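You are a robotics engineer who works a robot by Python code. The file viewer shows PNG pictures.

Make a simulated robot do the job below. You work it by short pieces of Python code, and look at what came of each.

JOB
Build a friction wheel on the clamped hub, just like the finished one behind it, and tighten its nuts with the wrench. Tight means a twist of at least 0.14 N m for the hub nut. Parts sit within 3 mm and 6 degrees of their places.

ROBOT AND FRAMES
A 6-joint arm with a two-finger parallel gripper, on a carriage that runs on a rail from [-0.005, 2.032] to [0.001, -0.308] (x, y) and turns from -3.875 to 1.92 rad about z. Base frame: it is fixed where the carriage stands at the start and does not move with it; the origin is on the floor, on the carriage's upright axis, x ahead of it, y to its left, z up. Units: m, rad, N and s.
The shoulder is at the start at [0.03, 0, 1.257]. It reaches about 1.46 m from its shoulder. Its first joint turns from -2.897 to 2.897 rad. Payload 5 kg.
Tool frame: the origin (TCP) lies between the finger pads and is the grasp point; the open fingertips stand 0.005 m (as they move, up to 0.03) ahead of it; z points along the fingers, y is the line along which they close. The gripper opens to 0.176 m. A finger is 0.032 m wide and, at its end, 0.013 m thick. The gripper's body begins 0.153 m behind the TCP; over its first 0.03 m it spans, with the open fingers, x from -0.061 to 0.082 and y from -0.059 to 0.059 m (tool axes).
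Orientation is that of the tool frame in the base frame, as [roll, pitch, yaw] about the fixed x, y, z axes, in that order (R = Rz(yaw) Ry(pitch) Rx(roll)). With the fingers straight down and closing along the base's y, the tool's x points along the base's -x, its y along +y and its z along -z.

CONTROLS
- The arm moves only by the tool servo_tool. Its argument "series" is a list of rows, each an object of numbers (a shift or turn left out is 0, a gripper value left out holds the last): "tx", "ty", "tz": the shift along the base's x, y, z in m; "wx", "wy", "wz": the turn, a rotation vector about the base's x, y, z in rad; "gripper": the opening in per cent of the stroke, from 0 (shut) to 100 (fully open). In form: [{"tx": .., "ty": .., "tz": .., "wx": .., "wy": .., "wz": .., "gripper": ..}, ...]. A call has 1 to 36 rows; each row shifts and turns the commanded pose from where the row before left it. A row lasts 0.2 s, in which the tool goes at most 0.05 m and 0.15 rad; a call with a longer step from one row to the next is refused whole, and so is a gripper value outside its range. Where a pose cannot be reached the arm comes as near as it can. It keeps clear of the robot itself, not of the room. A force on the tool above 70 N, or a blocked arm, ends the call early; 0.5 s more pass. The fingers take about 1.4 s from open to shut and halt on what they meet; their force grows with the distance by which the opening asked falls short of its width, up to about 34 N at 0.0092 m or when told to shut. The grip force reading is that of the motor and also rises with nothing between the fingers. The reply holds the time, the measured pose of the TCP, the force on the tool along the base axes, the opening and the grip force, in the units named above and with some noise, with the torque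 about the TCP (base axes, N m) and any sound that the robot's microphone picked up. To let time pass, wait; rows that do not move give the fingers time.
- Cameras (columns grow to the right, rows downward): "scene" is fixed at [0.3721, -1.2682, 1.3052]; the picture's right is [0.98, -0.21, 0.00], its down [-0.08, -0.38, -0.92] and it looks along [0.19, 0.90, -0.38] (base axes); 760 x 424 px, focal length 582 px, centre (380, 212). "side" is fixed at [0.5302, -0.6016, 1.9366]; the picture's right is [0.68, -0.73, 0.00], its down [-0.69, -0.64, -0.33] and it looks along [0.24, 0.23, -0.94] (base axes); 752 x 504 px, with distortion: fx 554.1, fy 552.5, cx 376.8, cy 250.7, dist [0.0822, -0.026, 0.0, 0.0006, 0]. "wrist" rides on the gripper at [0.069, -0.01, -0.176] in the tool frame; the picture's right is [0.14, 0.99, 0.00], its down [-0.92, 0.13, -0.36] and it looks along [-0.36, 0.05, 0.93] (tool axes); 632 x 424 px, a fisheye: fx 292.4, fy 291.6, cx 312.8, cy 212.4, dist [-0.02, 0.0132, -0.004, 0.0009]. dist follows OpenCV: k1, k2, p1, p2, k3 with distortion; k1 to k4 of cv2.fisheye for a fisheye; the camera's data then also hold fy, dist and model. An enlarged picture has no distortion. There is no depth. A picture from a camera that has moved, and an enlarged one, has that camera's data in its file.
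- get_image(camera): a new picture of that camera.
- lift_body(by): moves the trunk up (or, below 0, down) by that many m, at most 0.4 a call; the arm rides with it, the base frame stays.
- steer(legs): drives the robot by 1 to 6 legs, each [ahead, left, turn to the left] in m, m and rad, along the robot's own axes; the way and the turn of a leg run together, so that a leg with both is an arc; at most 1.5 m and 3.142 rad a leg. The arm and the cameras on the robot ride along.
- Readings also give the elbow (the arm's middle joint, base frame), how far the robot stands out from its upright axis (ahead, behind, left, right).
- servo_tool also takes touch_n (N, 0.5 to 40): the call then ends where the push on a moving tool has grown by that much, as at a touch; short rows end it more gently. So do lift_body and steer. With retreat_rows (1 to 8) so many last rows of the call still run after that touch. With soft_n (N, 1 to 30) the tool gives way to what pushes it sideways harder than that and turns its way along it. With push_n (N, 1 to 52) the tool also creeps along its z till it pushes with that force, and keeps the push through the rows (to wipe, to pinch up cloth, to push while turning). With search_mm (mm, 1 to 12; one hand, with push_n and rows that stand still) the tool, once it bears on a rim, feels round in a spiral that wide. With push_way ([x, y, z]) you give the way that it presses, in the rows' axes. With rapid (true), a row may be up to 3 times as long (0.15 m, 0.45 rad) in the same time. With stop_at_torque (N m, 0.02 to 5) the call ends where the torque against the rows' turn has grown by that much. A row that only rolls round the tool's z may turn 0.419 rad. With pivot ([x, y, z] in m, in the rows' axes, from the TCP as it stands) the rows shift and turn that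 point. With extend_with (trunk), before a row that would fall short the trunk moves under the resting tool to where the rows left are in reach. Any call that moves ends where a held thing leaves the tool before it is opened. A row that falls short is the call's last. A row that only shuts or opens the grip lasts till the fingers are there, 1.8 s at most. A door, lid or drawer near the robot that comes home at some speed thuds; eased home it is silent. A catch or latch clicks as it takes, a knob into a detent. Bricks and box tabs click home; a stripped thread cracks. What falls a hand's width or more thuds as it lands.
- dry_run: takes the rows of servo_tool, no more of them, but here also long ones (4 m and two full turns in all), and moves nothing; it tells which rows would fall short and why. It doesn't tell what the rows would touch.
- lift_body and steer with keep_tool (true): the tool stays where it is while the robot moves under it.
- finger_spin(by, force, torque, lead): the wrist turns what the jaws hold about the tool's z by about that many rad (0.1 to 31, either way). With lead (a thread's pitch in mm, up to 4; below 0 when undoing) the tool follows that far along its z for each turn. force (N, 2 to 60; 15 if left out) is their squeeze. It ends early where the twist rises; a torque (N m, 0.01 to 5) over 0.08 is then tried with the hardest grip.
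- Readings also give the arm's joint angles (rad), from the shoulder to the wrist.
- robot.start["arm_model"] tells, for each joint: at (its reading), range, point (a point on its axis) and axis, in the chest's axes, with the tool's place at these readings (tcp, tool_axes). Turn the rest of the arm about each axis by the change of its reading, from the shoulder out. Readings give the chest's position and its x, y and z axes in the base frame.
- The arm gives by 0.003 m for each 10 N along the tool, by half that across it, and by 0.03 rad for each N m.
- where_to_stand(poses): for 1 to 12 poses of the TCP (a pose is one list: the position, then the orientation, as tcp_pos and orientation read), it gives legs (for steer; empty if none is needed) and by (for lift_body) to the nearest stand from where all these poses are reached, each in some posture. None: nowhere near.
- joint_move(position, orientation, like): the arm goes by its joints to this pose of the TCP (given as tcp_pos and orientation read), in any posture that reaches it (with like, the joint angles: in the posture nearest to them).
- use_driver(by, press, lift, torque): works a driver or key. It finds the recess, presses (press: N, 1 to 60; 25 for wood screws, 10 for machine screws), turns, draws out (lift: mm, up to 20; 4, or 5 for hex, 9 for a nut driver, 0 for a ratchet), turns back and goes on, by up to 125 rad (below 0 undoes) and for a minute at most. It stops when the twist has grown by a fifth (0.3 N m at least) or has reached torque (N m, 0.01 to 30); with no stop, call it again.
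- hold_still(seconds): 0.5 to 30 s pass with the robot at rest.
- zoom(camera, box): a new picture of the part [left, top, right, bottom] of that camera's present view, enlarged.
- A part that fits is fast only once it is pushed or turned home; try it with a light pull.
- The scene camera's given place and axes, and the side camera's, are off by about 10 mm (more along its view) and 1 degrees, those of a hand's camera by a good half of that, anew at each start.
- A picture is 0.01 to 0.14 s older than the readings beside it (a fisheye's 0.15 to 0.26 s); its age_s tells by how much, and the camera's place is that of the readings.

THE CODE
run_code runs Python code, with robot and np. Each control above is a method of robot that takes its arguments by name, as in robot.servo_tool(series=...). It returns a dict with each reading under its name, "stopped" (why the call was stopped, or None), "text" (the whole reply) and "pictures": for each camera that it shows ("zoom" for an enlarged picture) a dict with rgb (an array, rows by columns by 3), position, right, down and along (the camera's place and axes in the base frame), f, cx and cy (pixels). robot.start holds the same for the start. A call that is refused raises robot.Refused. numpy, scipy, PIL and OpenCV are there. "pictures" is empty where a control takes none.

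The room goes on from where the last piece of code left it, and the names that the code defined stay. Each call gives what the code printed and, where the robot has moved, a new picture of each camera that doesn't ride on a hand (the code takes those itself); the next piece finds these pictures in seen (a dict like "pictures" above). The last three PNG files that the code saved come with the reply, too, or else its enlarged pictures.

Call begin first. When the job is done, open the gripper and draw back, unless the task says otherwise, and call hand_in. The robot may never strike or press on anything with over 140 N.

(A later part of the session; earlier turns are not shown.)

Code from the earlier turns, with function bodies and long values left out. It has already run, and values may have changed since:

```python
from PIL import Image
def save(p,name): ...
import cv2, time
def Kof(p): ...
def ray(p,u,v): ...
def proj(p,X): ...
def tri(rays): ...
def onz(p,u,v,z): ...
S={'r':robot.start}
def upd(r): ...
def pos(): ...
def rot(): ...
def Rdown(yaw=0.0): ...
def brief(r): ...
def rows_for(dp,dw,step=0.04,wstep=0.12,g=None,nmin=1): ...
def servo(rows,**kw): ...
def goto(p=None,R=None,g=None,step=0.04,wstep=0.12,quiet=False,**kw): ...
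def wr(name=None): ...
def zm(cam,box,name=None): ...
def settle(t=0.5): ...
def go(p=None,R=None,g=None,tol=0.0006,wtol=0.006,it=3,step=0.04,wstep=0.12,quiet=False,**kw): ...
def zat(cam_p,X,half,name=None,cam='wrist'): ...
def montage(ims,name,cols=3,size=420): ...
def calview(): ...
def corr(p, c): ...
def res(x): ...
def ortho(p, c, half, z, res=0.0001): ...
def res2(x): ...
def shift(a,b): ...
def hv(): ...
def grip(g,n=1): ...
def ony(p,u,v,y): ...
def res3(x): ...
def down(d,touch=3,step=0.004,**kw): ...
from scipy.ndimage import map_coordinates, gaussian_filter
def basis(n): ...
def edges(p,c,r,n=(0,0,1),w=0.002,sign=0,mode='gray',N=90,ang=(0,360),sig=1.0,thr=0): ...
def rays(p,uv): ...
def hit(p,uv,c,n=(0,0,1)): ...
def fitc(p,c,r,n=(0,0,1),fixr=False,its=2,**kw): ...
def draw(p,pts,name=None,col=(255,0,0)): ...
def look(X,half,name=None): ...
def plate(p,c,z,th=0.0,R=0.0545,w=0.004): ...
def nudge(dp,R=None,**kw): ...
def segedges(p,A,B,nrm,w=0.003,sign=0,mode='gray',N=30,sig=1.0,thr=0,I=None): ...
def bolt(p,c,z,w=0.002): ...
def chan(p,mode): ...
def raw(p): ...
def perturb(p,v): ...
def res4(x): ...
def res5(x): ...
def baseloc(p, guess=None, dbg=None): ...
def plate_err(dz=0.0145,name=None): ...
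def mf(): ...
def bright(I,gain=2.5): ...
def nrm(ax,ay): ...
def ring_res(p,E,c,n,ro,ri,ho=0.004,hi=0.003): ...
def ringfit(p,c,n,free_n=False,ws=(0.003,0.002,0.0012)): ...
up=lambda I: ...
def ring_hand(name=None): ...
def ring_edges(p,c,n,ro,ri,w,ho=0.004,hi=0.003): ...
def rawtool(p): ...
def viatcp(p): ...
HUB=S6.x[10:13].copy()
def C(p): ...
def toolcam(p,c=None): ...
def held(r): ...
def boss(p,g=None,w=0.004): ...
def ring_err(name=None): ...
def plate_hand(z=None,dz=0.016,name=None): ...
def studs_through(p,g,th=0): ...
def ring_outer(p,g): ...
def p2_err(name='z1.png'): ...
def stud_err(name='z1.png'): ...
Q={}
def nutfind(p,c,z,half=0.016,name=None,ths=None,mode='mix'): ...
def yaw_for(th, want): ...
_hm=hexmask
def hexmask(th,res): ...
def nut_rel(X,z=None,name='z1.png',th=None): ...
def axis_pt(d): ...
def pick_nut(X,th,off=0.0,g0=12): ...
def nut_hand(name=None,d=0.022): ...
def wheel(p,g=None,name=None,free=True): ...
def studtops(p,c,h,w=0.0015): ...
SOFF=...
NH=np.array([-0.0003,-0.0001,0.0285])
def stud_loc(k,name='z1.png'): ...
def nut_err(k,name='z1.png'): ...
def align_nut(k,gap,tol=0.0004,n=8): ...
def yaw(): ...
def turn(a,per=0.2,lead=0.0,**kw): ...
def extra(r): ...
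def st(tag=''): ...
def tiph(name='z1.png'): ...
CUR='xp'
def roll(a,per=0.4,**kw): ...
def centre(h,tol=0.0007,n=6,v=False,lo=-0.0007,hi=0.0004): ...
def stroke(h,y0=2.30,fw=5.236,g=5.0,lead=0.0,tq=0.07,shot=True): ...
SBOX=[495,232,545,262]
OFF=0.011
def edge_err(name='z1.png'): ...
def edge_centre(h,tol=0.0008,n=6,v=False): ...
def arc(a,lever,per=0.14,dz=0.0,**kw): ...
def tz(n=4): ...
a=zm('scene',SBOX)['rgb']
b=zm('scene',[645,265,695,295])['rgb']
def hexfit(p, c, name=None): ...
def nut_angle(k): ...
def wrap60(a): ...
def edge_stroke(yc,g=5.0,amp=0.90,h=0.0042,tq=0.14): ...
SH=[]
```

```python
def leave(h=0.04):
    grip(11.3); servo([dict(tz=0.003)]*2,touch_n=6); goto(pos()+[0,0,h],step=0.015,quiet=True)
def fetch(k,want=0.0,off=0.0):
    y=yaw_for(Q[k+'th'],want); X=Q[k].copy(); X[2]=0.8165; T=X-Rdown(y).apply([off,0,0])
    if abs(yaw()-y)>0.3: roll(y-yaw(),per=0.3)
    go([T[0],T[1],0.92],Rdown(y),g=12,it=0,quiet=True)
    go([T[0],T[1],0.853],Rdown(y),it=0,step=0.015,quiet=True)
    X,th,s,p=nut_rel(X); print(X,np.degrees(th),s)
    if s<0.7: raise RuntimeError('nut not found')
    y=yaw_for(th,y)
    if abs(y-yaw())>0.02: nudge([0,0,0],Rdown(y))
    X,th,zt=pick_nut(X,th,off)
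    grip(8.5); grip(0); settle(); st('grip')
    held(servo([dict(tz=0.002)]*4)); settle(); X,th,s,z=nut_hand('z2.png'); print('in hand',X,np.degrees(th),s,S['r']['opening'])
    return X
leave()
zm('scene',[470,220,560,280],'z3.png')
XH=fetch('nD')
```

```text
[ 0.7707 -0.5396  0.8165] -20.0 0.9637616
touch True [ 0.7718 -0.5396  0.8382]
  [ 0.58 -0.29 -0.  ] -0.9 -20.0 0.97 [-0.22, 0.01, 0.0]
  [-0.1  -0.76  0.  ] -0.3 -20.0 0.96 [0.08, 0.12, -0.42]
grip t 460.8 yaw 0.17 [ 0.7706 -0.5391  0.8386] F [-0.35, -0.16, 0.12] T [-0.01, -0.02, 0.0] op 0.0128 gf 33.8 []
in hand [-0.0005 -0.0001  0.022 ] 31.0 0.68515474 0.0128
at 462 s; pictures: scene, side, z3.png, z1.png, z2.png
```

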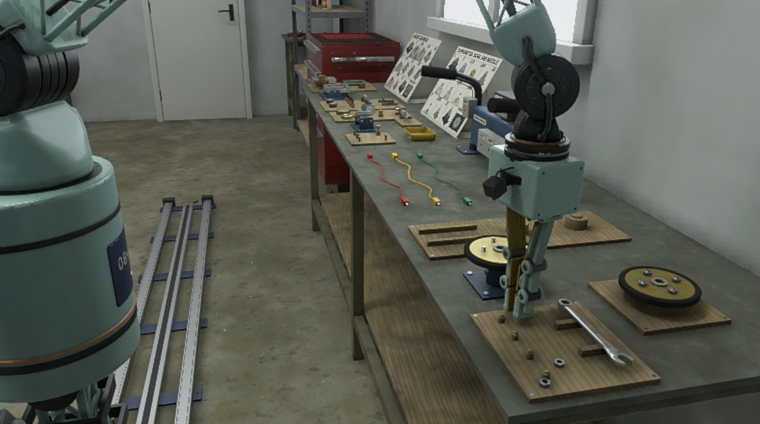

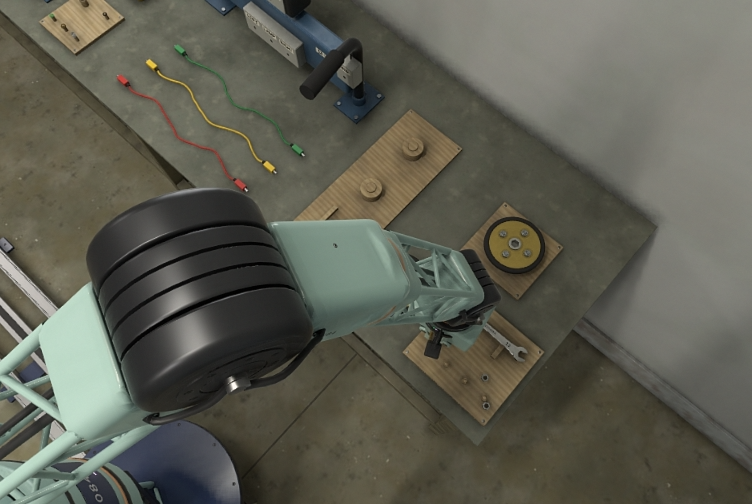

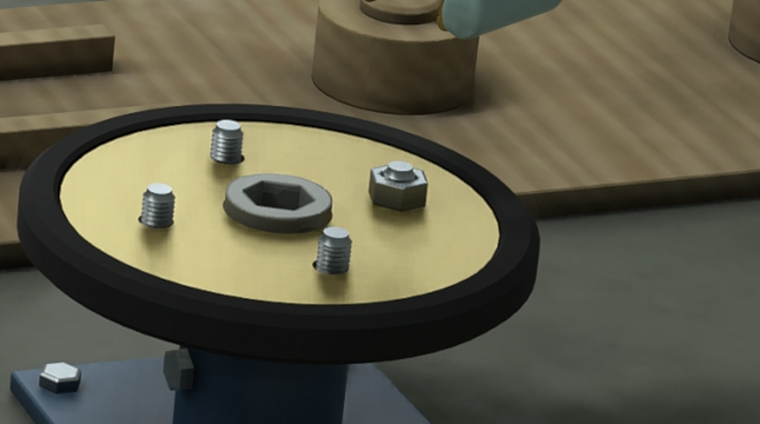

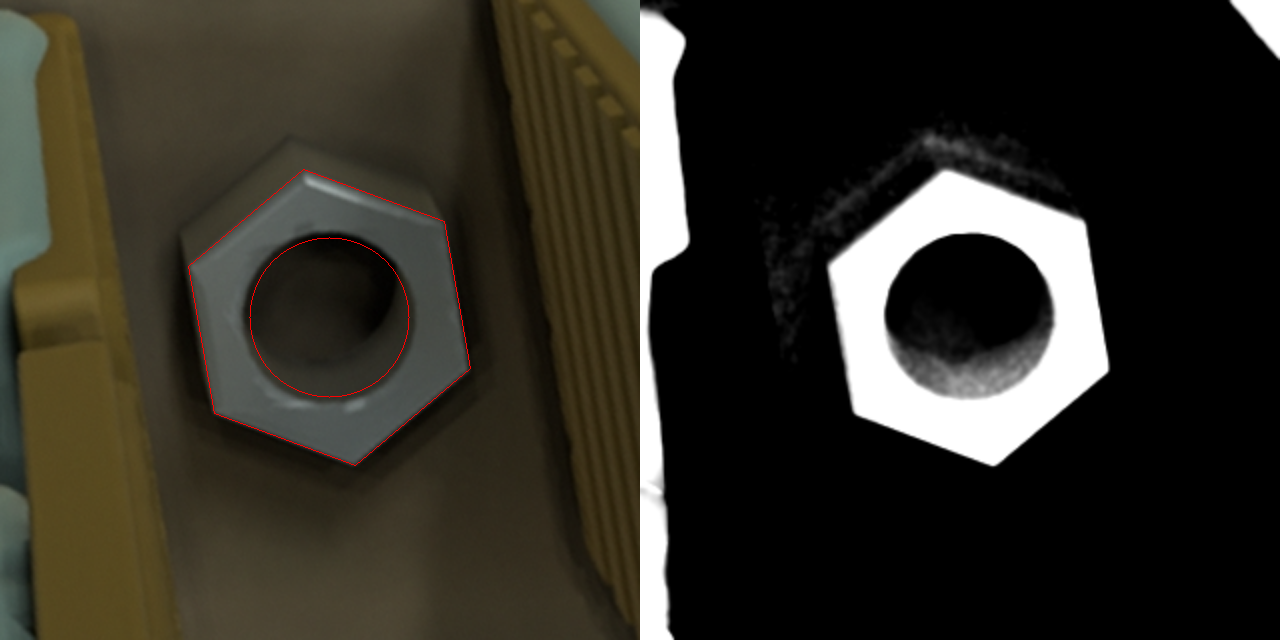

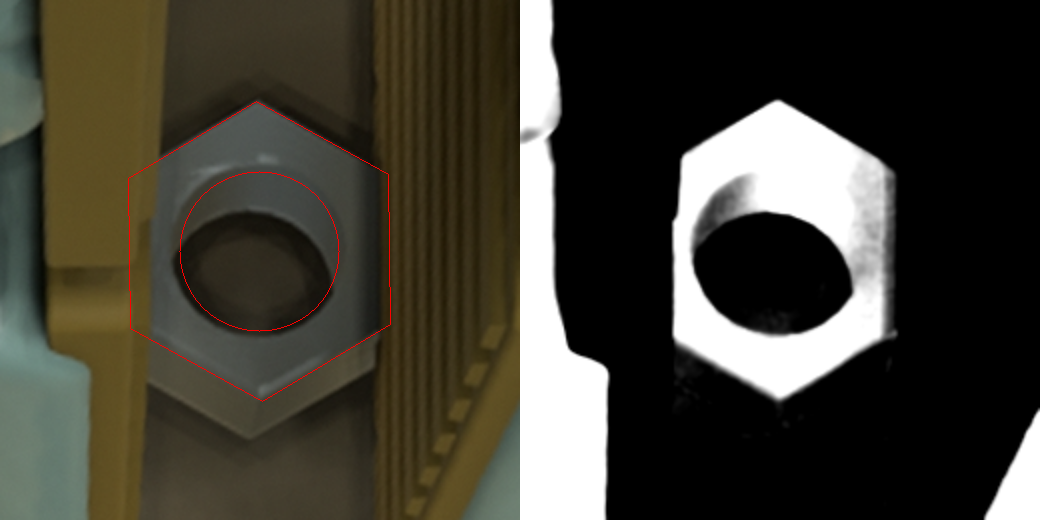

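```python
def recal():
    p=look([0.79,-0.416,0.87],0.07); c,uv,q=wheel(p); st_,pts=studtops(p,c,0.0095); print((st_[:,:2]*1e3).round(2).tolist(),st_[:,3].round(2))
    d=np.median(st_[:,:2]-0.0322*np.array([[1,0],[0,1],[-1,0],[0,-1]]),axis=0); print('shift',d*1e3)
    for k,u in zip(('xp','yp','xm','ym'),([1,0],[0,1],[-1,0],[0,-1])): SOFF[k]=np.r_[0.0321*np.array(u)+d,0]
    draw(p,np.vstack([uv,pts]),'z3.png')
def to_stud(k,XH):
    global CUR,NH
    CUR=k; NH=np.array([XH[0],XH[1],0.0285])
    held(goto([pos()[0],pos()[1],0.93],step=0.02,quiet=True))
    held(go([0.875,-0.416,0.93],Rdown(0),it=0,step=0.03,quiet=True)); recal()
    T=HUB+SOFF[k]; held(go([T[0],T[1],0.925],Rdown(0),it=0,step=0.03,quiet=True)); held(roll(2.3-yaw(),per=0.3))
    held(go([T[0],T[1],0.914],Rdown(2.3),it=0,step=0.005,quiet=True))
    return align_nut(k,0.0038,tol=0.0004)
e=to_stud('xm',XH)
zm('wrist',[295,175,355,235],'z2.png')
```

```text
[[32.32, -0.07], [0.08, 32.02], [-32.08, -0.17], [0.14, -32.35]] [1. 1. 1. 1.]
shift [ 0.1214 -0.159 ]
  [-0.95  0.61 -8.32] 142 [ 0.759  -0.4182  0.9144] [-0.34, 0.34, -0.02] [-3.141, 0.006, -0.837]
  [-0.93  0.61 -5.16] 140 [ 0.7588 -0.4169  0.913 ] [0.09, 0.17, 0.38] [-3.141, 0.006, -0.837]
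  [ 0.02  0.47 -4.04] 140 [ 0.7577 -0.4156  0.9102] [-0.04, 0.37, 0.08] [-3.141, 0.006, -0.837]
  [-0.28 -0.57 -3.9 ] 137 [ 0.7576 -0.4158  0.911 ] [0.01, 0.13, -0.41] [-3.141, 0.006, -0.837]
  [-0.05  0.5  -3.89] 139 [ 0.7577 -0.4156  0.9111] [-0.22, -0.08, -0.17] [-3.141, 0.006, -0.837]
  [-0.05  0.51 -3.9 ] 139 [ 0.7577 -0.4156  0.9111] [0.11, -0.1, 0.26] [-3.141, 0.006, -0.837]
  [-0.24 -0.5  -3.94] 142 [ 0.7582 -0.4158  0.911 ] [-0.27, -0.07, -0.33] [-3.141, 0.006, -0.837]
  [-0.24 -0.46 -3.94] 142 [ 0.7582 -0.4158  0.911 ] [-0.14, -0.2, 0.23] [-3.141, 0.006, -0.837]
at 479 s; pictures: scene, side, z3.png, z1.png, z2.png
```

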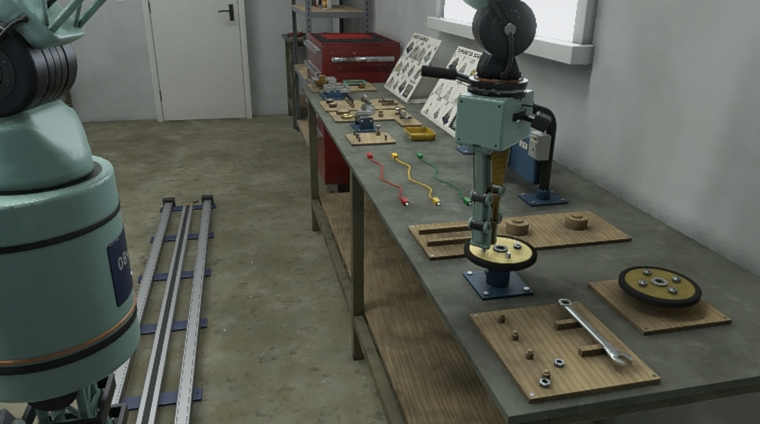

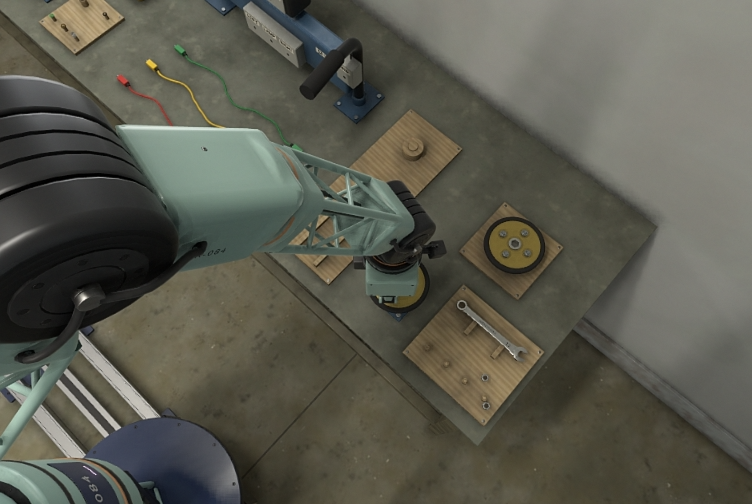

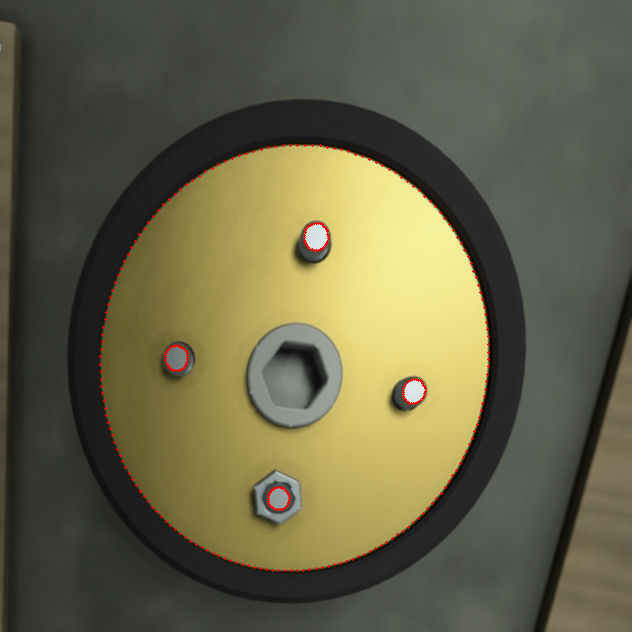

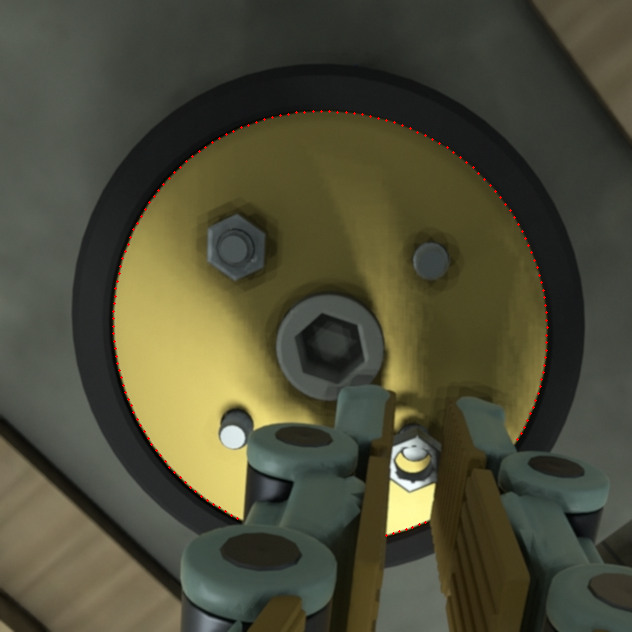

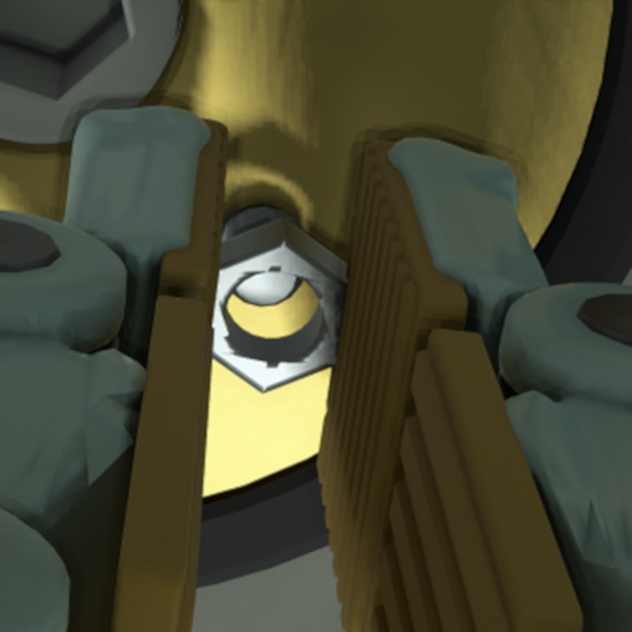

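```python
def seat_nut():
    for i in range(8):
        e,m=nut_err(CUR); F=S['r'].get('mean force',S['r']['ft_force']); print(' ',(e*1e3).round(2),F)
        if e[2]>0.0002: break
        if F[2]>2.5:
            if np.linalg.norm(e[:2])<0.0003: break
            servo([dict(tx=e[0]*0.6,ty=e[1]*0.6,tz=0.0005)]); settle(); continue
        servo([dict(tx=e[0]*0.4,ty=e[1]*0.4,tz=-0.001)]); settle()
    return e
e=seat_nut()
if e[2]>-0.001:
    r=servo([{}]*4,push_n=2); settle(); e,m=nut_err(CUR); st(); print(e*1e3)
zm('wrist',[295,175,355,235],'z2.png')
```

```text
[ 1.    0.35 -3.99] [-0.22, 0.02, 0.2]
  [ 1.05  0.32 -2.91] [0.12, -0.11, 0.03]
  [ 0.1   0.55 -1.86] [0.16, 0.22, 0.08]
  [-0.24  0.09 -0.79] [0.39, -0.37, -0.12]
  [-0.21  0.37  0.62] [-0.02, -1.09, -1.21]
 t 484.4 yaw 2.30 [ 0.7585 -0.4159  0.9066] F [-0.47, -0.27, 2.78] T [-0.03, 0.07, 0.01] op 0.0128 gf 33.6 []
[-0.1883  0.4002  0.7139]
at 484 s; pictures: scene, side, z1.png, z2.png
```

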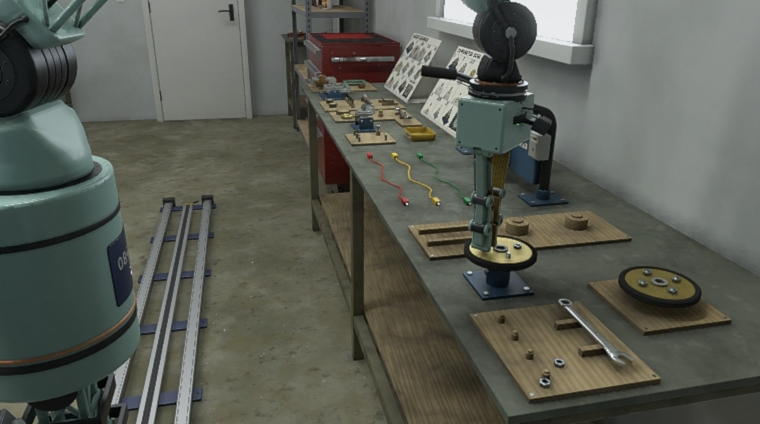

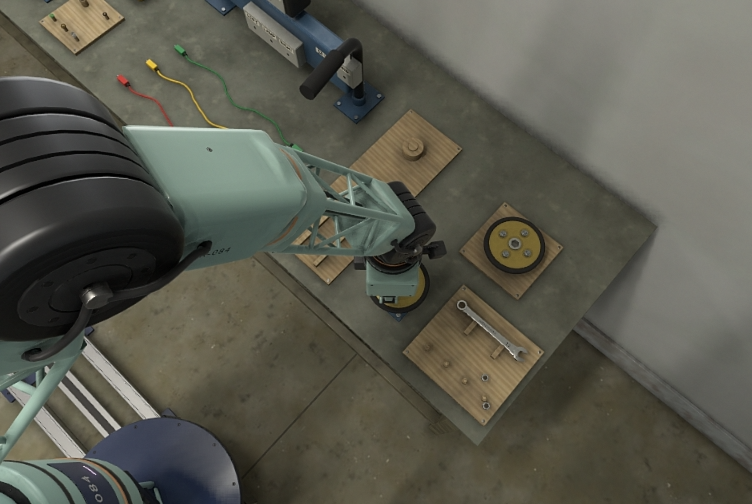

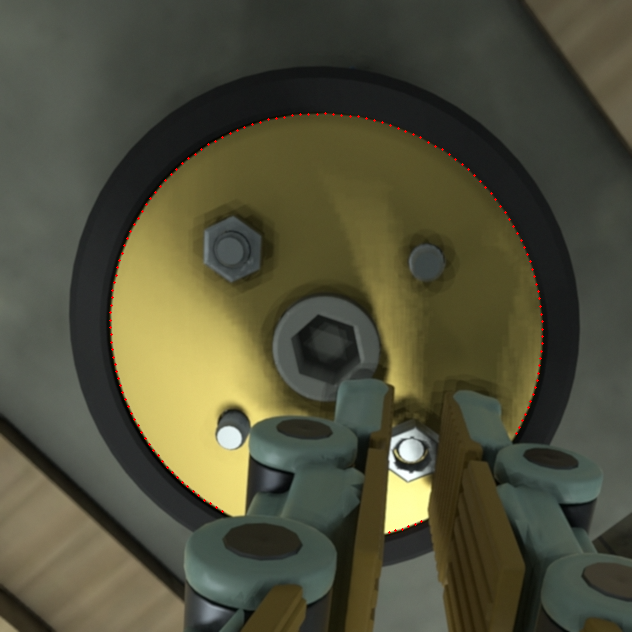

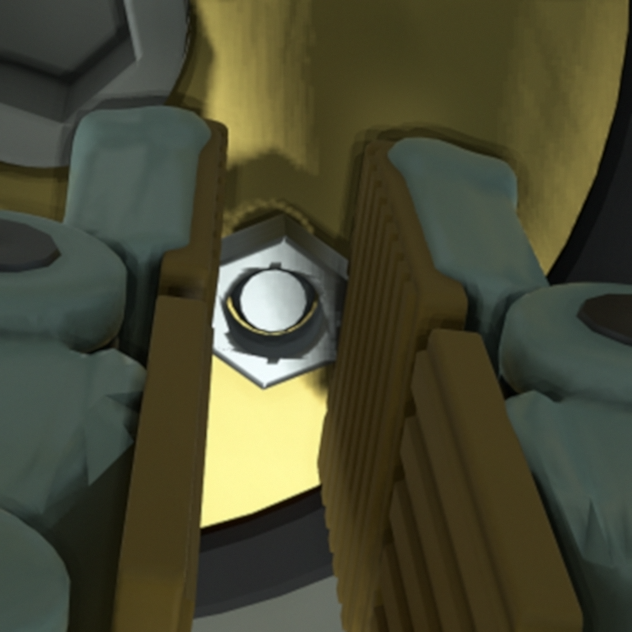

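```python
def start_thread():
    r=turn(-5.236,per=0.2,lead=0.00125,stop_at_torque=0.12); st('turn'); settle(); t0=tiph()[0]
    if r['stopped']: raise RuntimeError('stopped')
    r=servo([dict(tz=0.001)]*5,touch_n=3); settle(); t1=tiph()[0]; print('pull',bool(r['stopped']),t0,t1)
    if not r['stopped'] or t1-t0>0.001: raise RuntimeError('not caught')
def full_strokes():
    for h in(0.0075,0.0068,0.0062):
        r=stroke(h,lead=0.0008 if h>0.0065 else 0.0,tq=0.1,shot=False)
        if r['stopped']: break
start_thread(); full_strokes()
grip(11.5); servo([dict(tz=0.001)]); roll(-1.75-yaw()); SBOX=[462,234,512,264]; zm('scene',SBOX,'z2.png')
```

```text
turn t 490.2 yaw -2.93 [ 0.7592 -0.4156  0.905 ] F [0.4, -0.3, -2.3] T [0.02, 0.01, 0.0] op 0.0128 gf 33.6 []
pull True 0.007891974171443208 0.007876505031173256
tip 7.4->6.8 [ 0.  -0.3] op 0.0133 0.0133 gf 13.7 14.3 yaw -2.95 F [-1.31, -3.23, -0.32] T [-0.08, -0.16, 0.0] []
tip 6.6->5.9 [0.  0.1] op 0.0134 0.0134 gf 10.9 13.3 yaw -2.94 F [0.24, 0.34, -1.99] T [0.0, 0.02, -0.03] []
tip 6.4->6.2 [ 0.3 -0.3] op 0.0133 0.0133 gf 11.4 12.8 yaw -2.94 F [0.22, 0.23, -1.65] T [0.05, -0.04, 0.02] []
at 535 s; pictures: scene, side, z1.png, z2.png
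```

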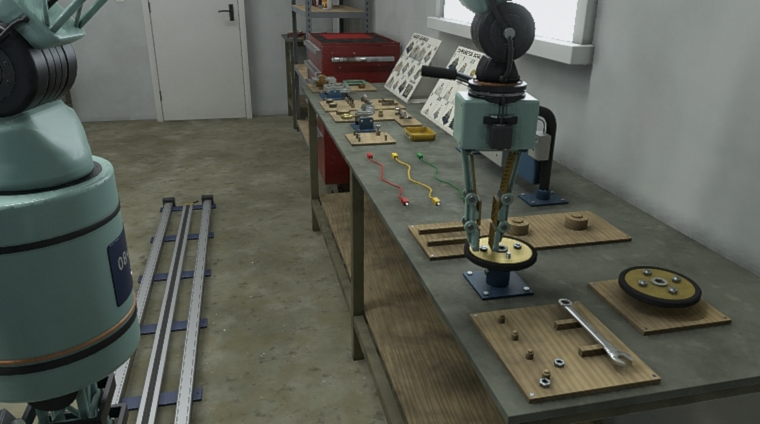

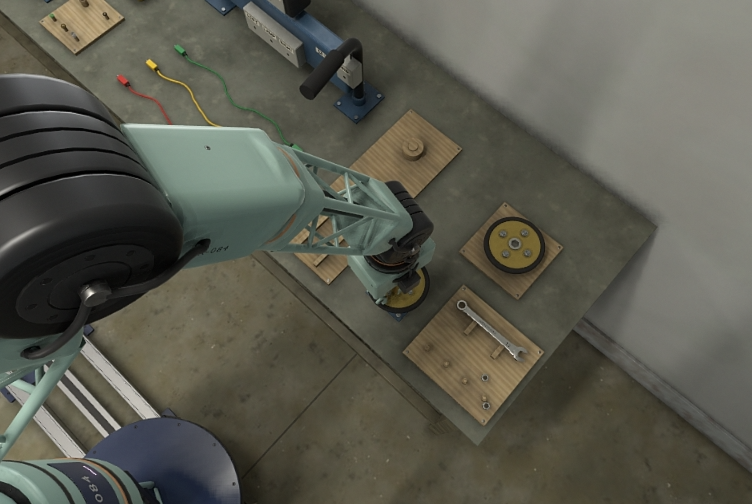

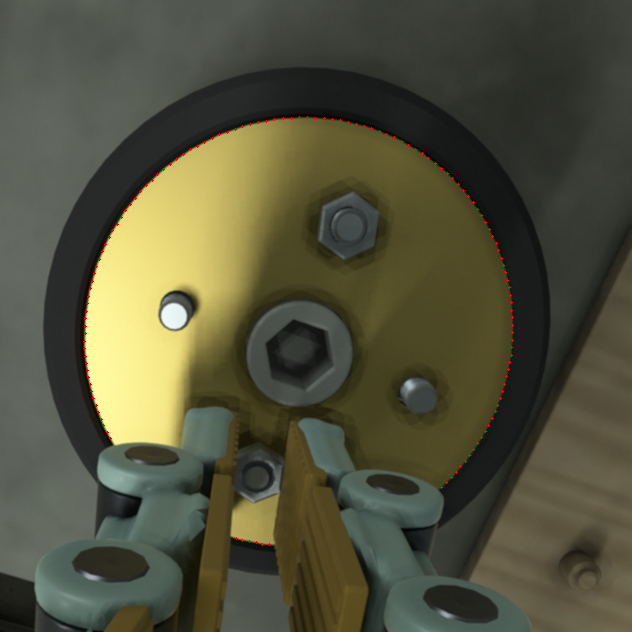

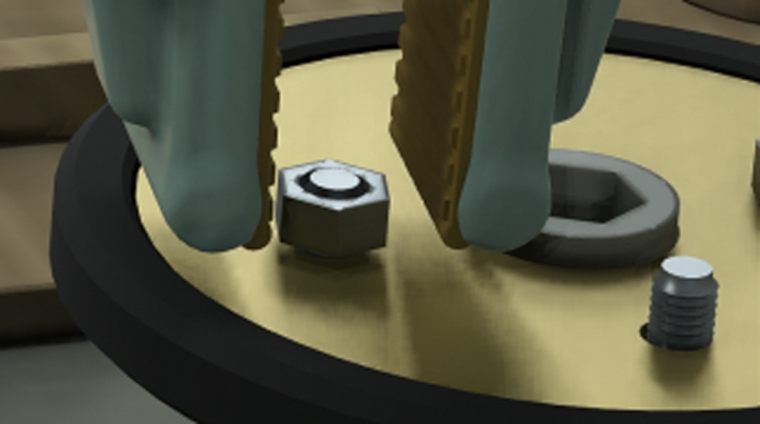

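```python
def edge_run(yc,off,n=9):
    global OFF,SH
    OFF=off; SH=[]
    grip(11.3); roll(yc-yaw()); edge_centre(0.0075,n=6)
    t,e=edge_err()
    if np.linalg.norm(e[:2])>0.0015: raise RuntimeError('not centred')
    edge_centre(0.0042,n=4)
    for i in range(n):
        if edge_stroke(yc,amp=0.88): break
    montage(SH,'m.png',cols=5,size=300)
edge_run(0,-0.011); zm('scene',SBOX,'z2.png')
```

```text
tip 4.5 [0.1 0. ] op 0.0149 gf 18.5 yaw -0.88 F [-3.31, -3.81, 0.04] [20, (-1, 0.05, 0.0149), (0, -0.03, 0.0149), (0, 0.0, 0.0149), (-2, 0.02, 0.0149)] []
tip 4.1 [0.5 0. ] op 0.0148 gf 18.7 yaw 0.00 F [0.7, -1.51, 0.54] [-23, (3, -0.01, 0.0148), (19, 0.01, 0.0132)] []
at 566 s; pictures: scene, side, z1.png, m.png, z2.png
```

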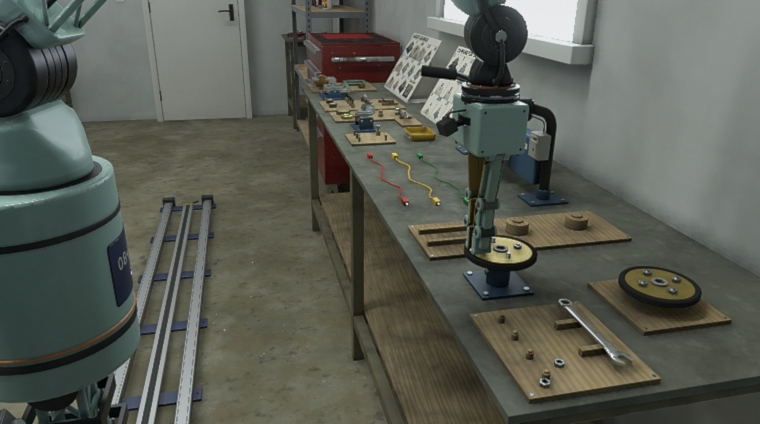

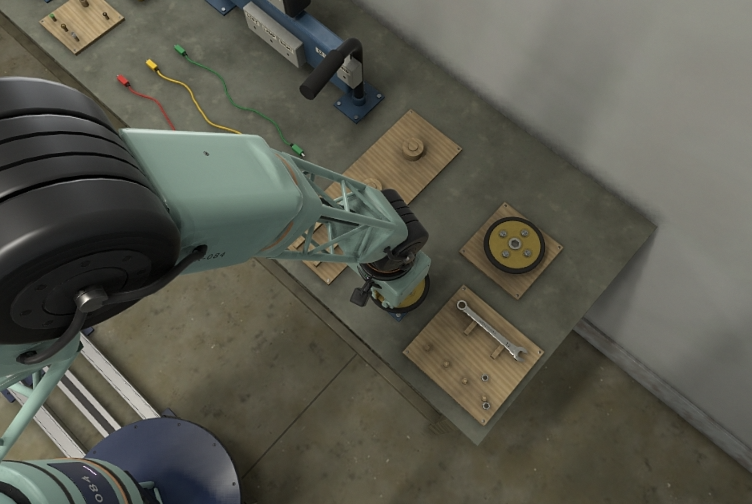

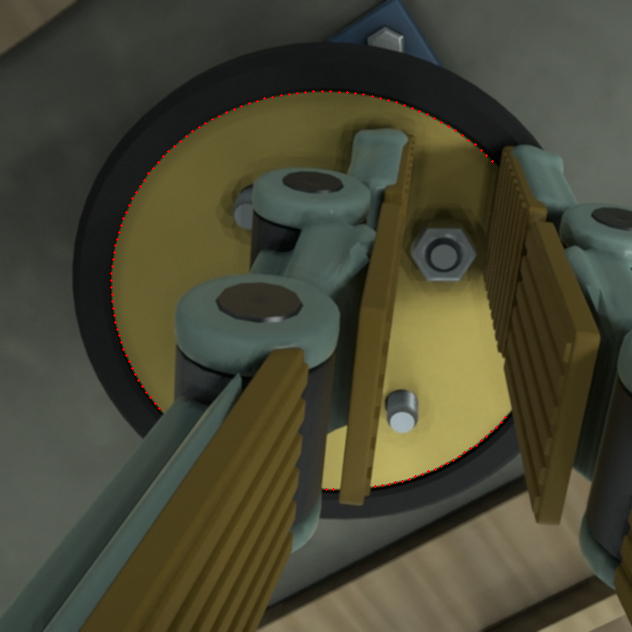

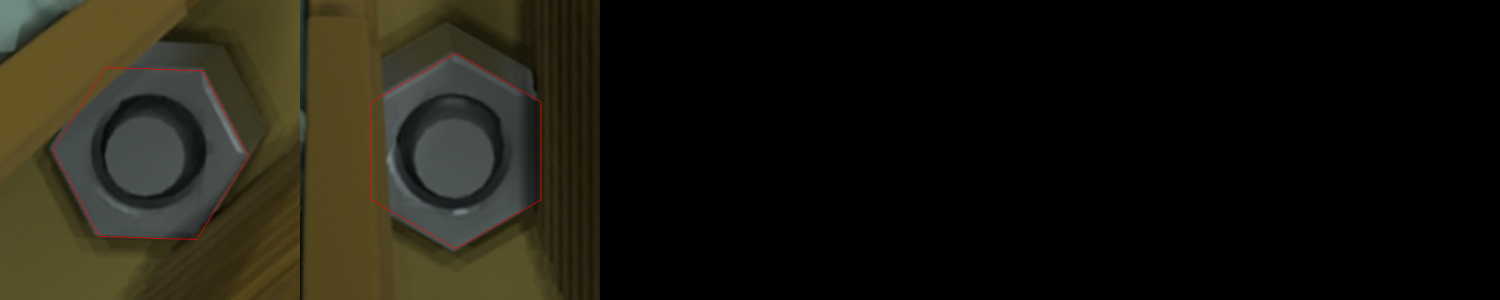

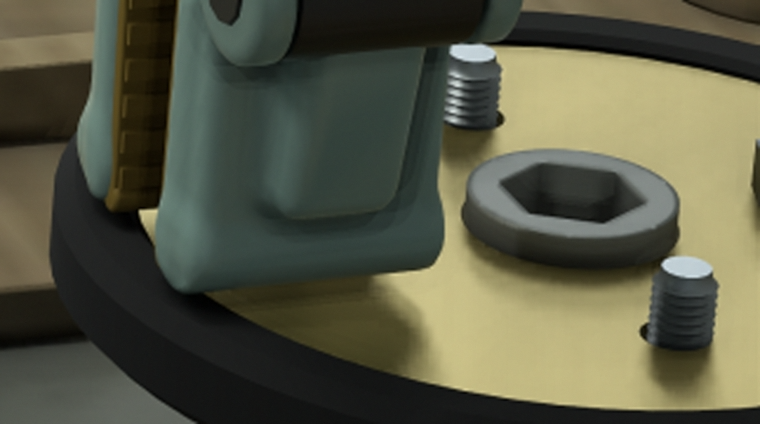

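```python
def edge_stroke(yc,g=5.0,amp=0.88,h=0.0042,tq=0.15):
    grip(11.3)
    t,e=edge_err()
    if t<h-0.0005: servo([dict(tz=0.0012)])
    r=arc(yc+amp-yaw(),rot().apply([OFF,0,0]),stop_at_torque=0.2)
    if r['stopped']: st('back')
    t,e=edge_centre(h,n=5); grip(g); settle(); op=S['r']['opening']; gf=S['r']['gripper_force']
    a0=nut_angle(CUR)[1]-yaw(); log=[round(np.degrees(wrap60(a0-np.pi/6)))]; seated=False
    for part in range(4):
        r=arc(-2*amp/4,rot().apply([OFF,0,0]),per=0.1,stop_at_torque=tq); ex=extra(r); T=tz(2)
        X,a,s,D=nut_angle(CUR); lag=np.degrees(wrap60(a-yaw()-a0)); a0=a-yaw(); rel=np.degrees(wrap60(a0-np.pi/6)); log.append((round(lag),round(float(T[0]),2),S['r']['opening']))
        seated=(lag>9 and abs(rel)>5) or T[0]>0.065 or bool(ex)
        if seated: break
    print('tip %.1f'%(t*1e3),(e[:2]*1e3).round(1),'op',op,'gf',gf,'yaw %.2f'%(yaw()-yc),'F',S['r']['mean force'],log,[x[:45] for x in ex])
    SH.append(D)
    return seated
SH=[]
for i in range(7):
    if edge_stroke(0): break
montage(SH,'m.png',cols=5,size=300); leave(0.03); zm('scene',[470,220,560,280],'z2.png')
```

```text
tip 4.1 [-0.3  0.4] op 0.0132 gf 10.8 yaw -0.88 F [-4.2, -3.54, 0.09] [2, (0, -0.01, 0.0132), (-2, 0.01, 0.0132), (0, -0.0, 0.0132), (1, 0.01, 0.0132)] []
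tip 4.8 [-0.1 -0.6] op 0.0148 gf 19.4 yaw -0.88 F [-0.74, -4.57, 0.48] [18, (-1, -0.01, 0.0148), (-18, -0.0, 0.0132), (1, -0.04, 0.0132), (0, -0.0, 0.0132)] []
tip 3.8 [0.  0.3] op 0.0146 gf 19.5 yaw -0.88 F [-1.55, -8.26, -0.15] [18, (-5, 0.01, 0.014), (-13, 0.02, 0.0132), (0, 0.02, 0.0132), (1, 0.0, 0.0132)] []
tip 4.6 [-0.4  0.5] op 0.0147 gf 19.0 yaw -0.88 F [-2.9, -3.68, -0.03] [18, (-1, 0.02, 0.0147), (-3, 0.02, 0.0143), (0, 0.05, 0.0143), (2, 0.06, 0.0143)] []
tip 4.3 [-0.3 -0.4] op 0.0147 gf 19.5 yaw -0.00 F [-0.05, -5.36, 2.15] [-25, (26, 0.0, 0.0133), (14, 0.07, 0.0147)] []
at 650 s; pictures: scene, side, z1.png, m.png, z2.png
```

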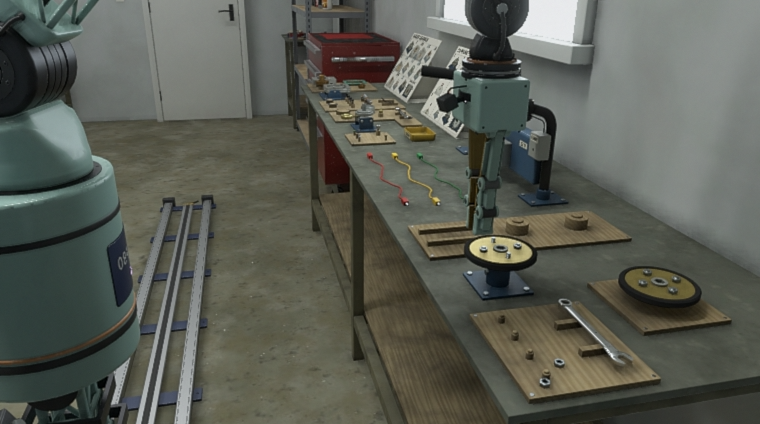

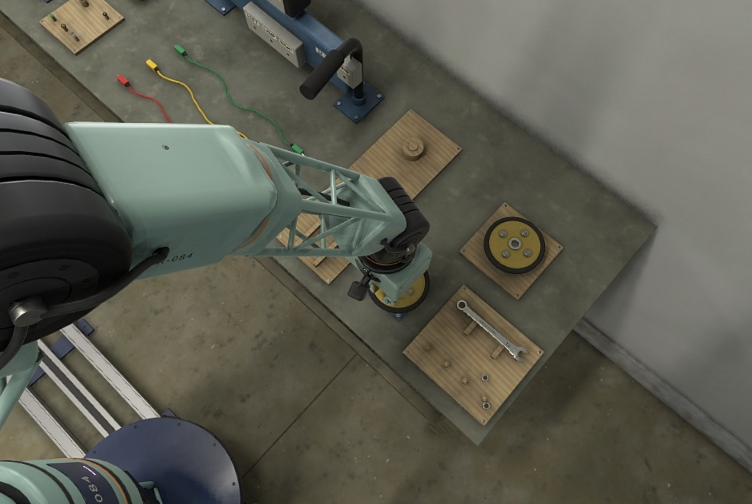

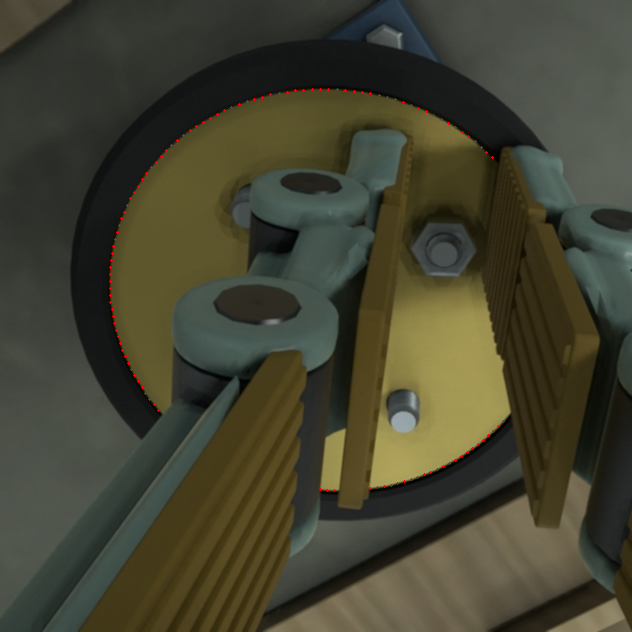

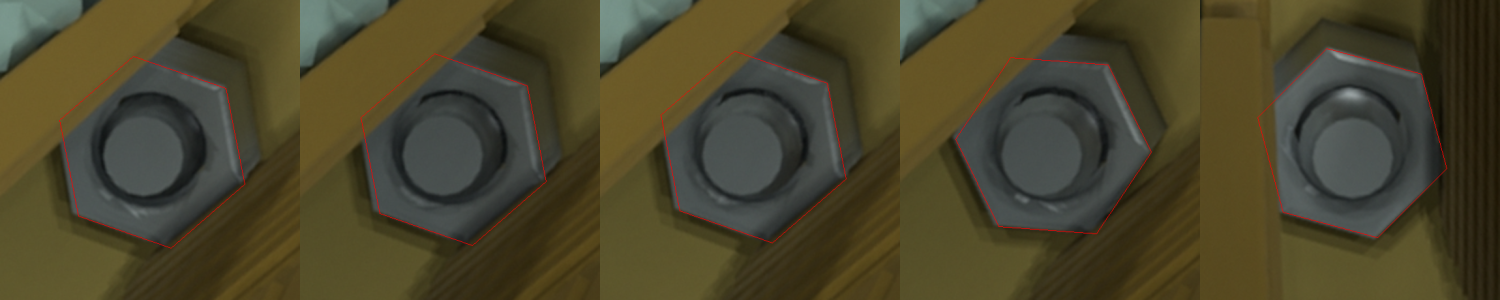

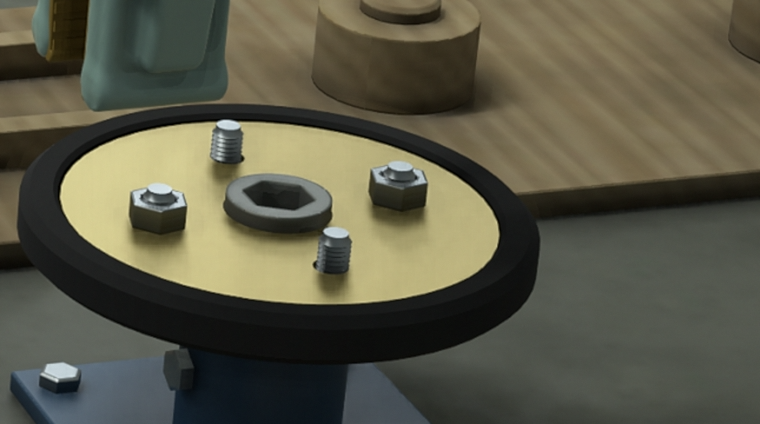

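```python
XH=fetch('nB')
e=to_stud('yp',XH)
e=seat_nut()
if e[2]>-0.001:
    r=servo([{}]*4,push_n=2); settle(); e,m=nut_err(CUR); st(); print(e*1e3)
zm('wrist',[295,175,355,235],'z2.png')
```

```text
[ 0.7722 -0.6651  0.8165] -16.0 0.97750205
touch True [ 0.7736 -0.6655  0.8378]
  [1.1  0.32 0.  ] -0.1 -16.0 0.98 [-0.22, 0.08, -0.09]
  [ 0.26 -0.99  0.  ] -1.3 -16.0 0.98 [0.35, 0.07, 0.19]
  [-0.18  0.08 -0.  ] -0.1 -16.0 0.98 [0.42, 0.37, -0.05]
grip t 662.2 yaw 0.26 [ 0.7736 -0.6656  0.8384] F [-0.04, -0.41, 0.09] T [0.0, -0.03, -0.01] op 0.0128 gf 33.4 []
in hand [-0.0003 -0.0001  0.022 ] 32.0 0.6542608 0.0128
[[32.26, -0.1], [-0.02, 31.97], [-32.22, -0.22], [0.09, -32.4]] [1. 1. 1. 1.]
shift [ 0.0184 -0.2099]
  [-0.8   1.35 -5.7 ] 128 [ 0.7894 -0.3848  0.9116] [-0.29, 0.11, 0.39] [3.139, -0.001, -0.837]
  [ 0.18  1.18 -4.59] 130 [ 0.7889 -0.3857  0.9101] [-0.27, 0.17, -0.13] [3.139, -0.001, -0.837]
  [-0.04  0.17 -4.62] 130 [ 0.7897 -0.3842  0.9113] [-0.06, 0.05, 0.04] [3.139, -0.001, -0.837]
  [-0.04  0.17 -4.62] [-0.06, 0.05, 0.04]
  [ 0.01  0.16 -3.57] [-0.14, 0.12, -0.29]
  [-0.91  0.39 -2.12] [0.01, 0.35, 0.35]
  [ 0.1   0.17 -1.17] [0.02, -0.21, -0.14]
  [ 0.04  0.19 -0.2 ] [0.48, -0.07, -0.11]
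  [0.08 0.18 0.72] [2.45, -0.62, -0.26]
 t 682.0 yaw 2.30 [ 0.7893 -0.3842  0.9055] F [2.93, -0.52, 1.84] T [0.03, -0.09, -0.01] op 0.0128 gf 33.5 []
[-0.2638  0.1968  1.3423]
at 682 s; pictures: scene, side, z3.png, z1.png, z2.png
```

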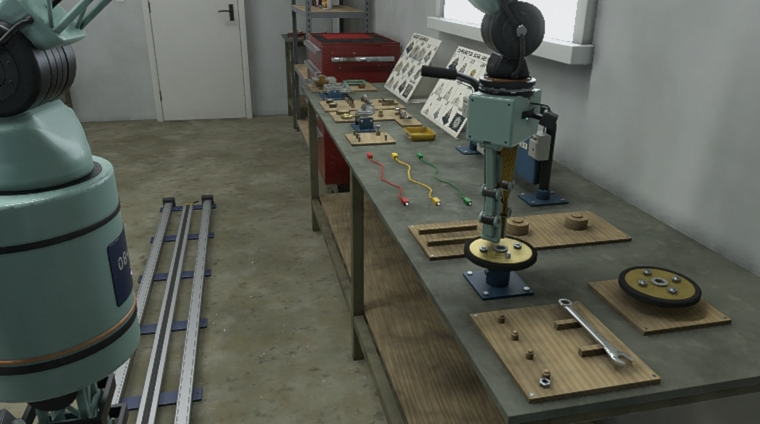

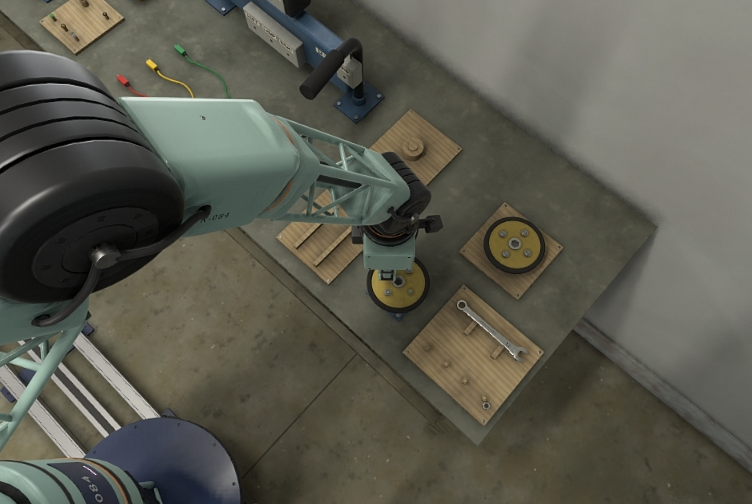

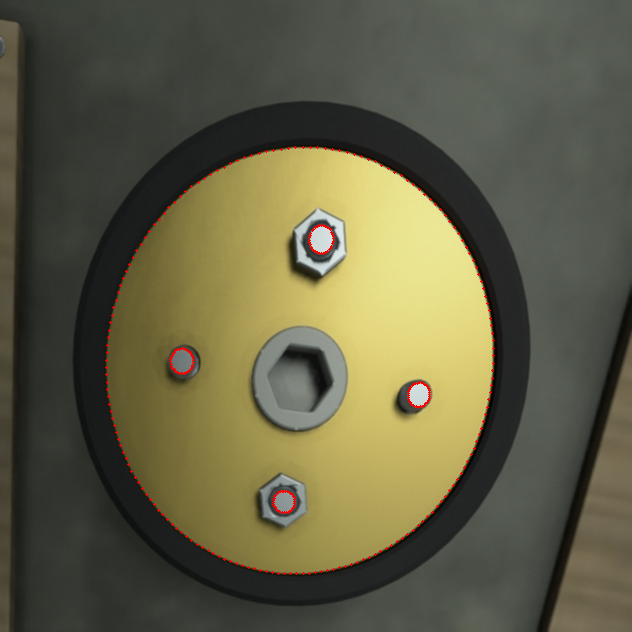

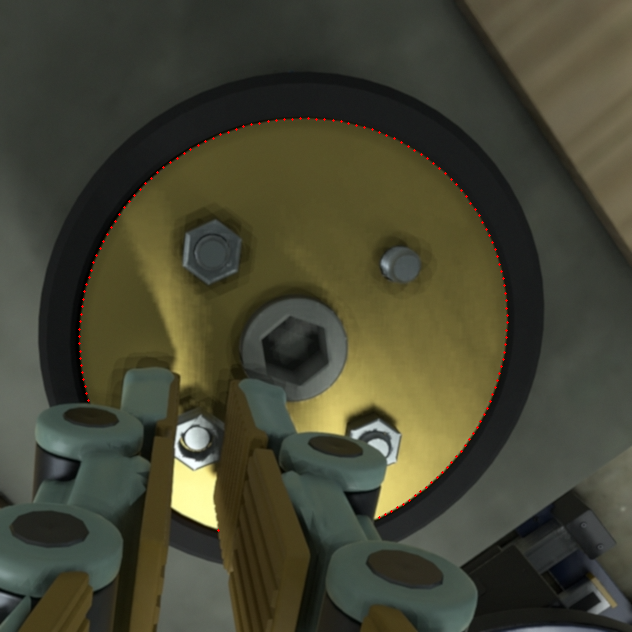

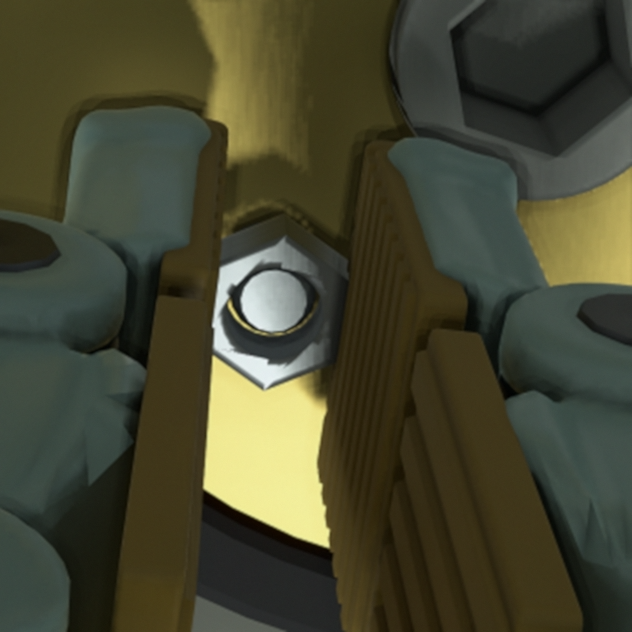

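```python
start_thread(); full_strokes()
grip(11.5); servo([dict(tz=0.0012)])
edge_run(np.pi/2,0.011); leave(0.03); zm('scene',[470,220,560,280],'z2.png')
```

```text
turn t 687.8 yaw -2.93 [ 0.7904 -0.3838  0.9031] F [4.4, -0.2, -0.3] T [-0.08, -0.14, 0.06] op 0.0128 gf 33.8 []
pull True 0.007147844123492722 0.007146749203683236
tip 7.5->7.1 [ 0.4 -0.6] op 0.013 0.013 gf 13.8 14.2 yaw -2.94 F [-0.81, -3.01, -0.13] T [0.01, 0.17, 0.0] []
tip 6.8->6.0 [ 0.1 -0.3] op 0.0135 0.0135 gf 12.9 12.6 yaw -2.94 F [-0.58, -3.3, 0.17] T [-0.08, -0.01, 0.01] []
tip 6.7->6.4 [ 0.  -0.4] op 0.0132 0.0132 gf 13.7 12.8 yaw -2.94 F [0.06, -4.4, -0.31] T [0.02, -0.06, -0.03] []
tip 4.7 [0.6 0.1] op 0.0133 gf 13.4 yaw -0.89 F [2.89, 0.92, -0.05] [0, (0, 0.05, 0.0133), (0, -0.01, 0.0133), (0, 0.01, 0.0133), (-1, -0.02, 0.0133)] []
tip 4.5 [-0.2  0.7] op 0.0148 gf 19.5 yaw -0.88 F [-2.28, -1.75, -0.35] [18, (-6, 0.02, 0.0144), (-12, -0.01, 0.0132), (0, 0.0, 0.0132), (0, 0.02, 0.0132)] []
tip 3.8 [-0.1  0.7] op 0.0147 gf 19.5 yaw -0.88 F [-2.36, -0.66, -0.6] [19, (-2, 0.01, 0.0145), (-4, 0.01, 0.0145), (-13, 0.0, 0.013), (0, -0.02, 0.013)] []
tip 4.3 [0.1 0.6] op 0.0149 gf 19.6 yaw -0.88 F [2.39, 1.73, 0.23] [17, (-18, 0.01, 0.0131), (0, 0.01, 0.0131), (0, 0.02, 0.0131), (-1, -0.01, 0.0131)] []
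tip 4.2 [ 0.1 -0.2] op 0.0149 gf 19.4 yaw -0.88 F [2.01, -2.24, -0.3] [19, (0, 0.01, 0.0149), (-7, -0.0, 0.0143), (-12, 0.02, 0.0134), (0, 0.02, 0.0134)] []
tip 4.2 [ 0.3 -0.2] op 0.0149 gf 19.3 yaw 0.47 F [-0.23, -0.74, 0.06] [19, (0, 0.01, 0.0149)] ['stopped in row 5: the torque grew by the amou']
at 839 s; pictures: scene, side, z1.png, m.png, z2.png
```

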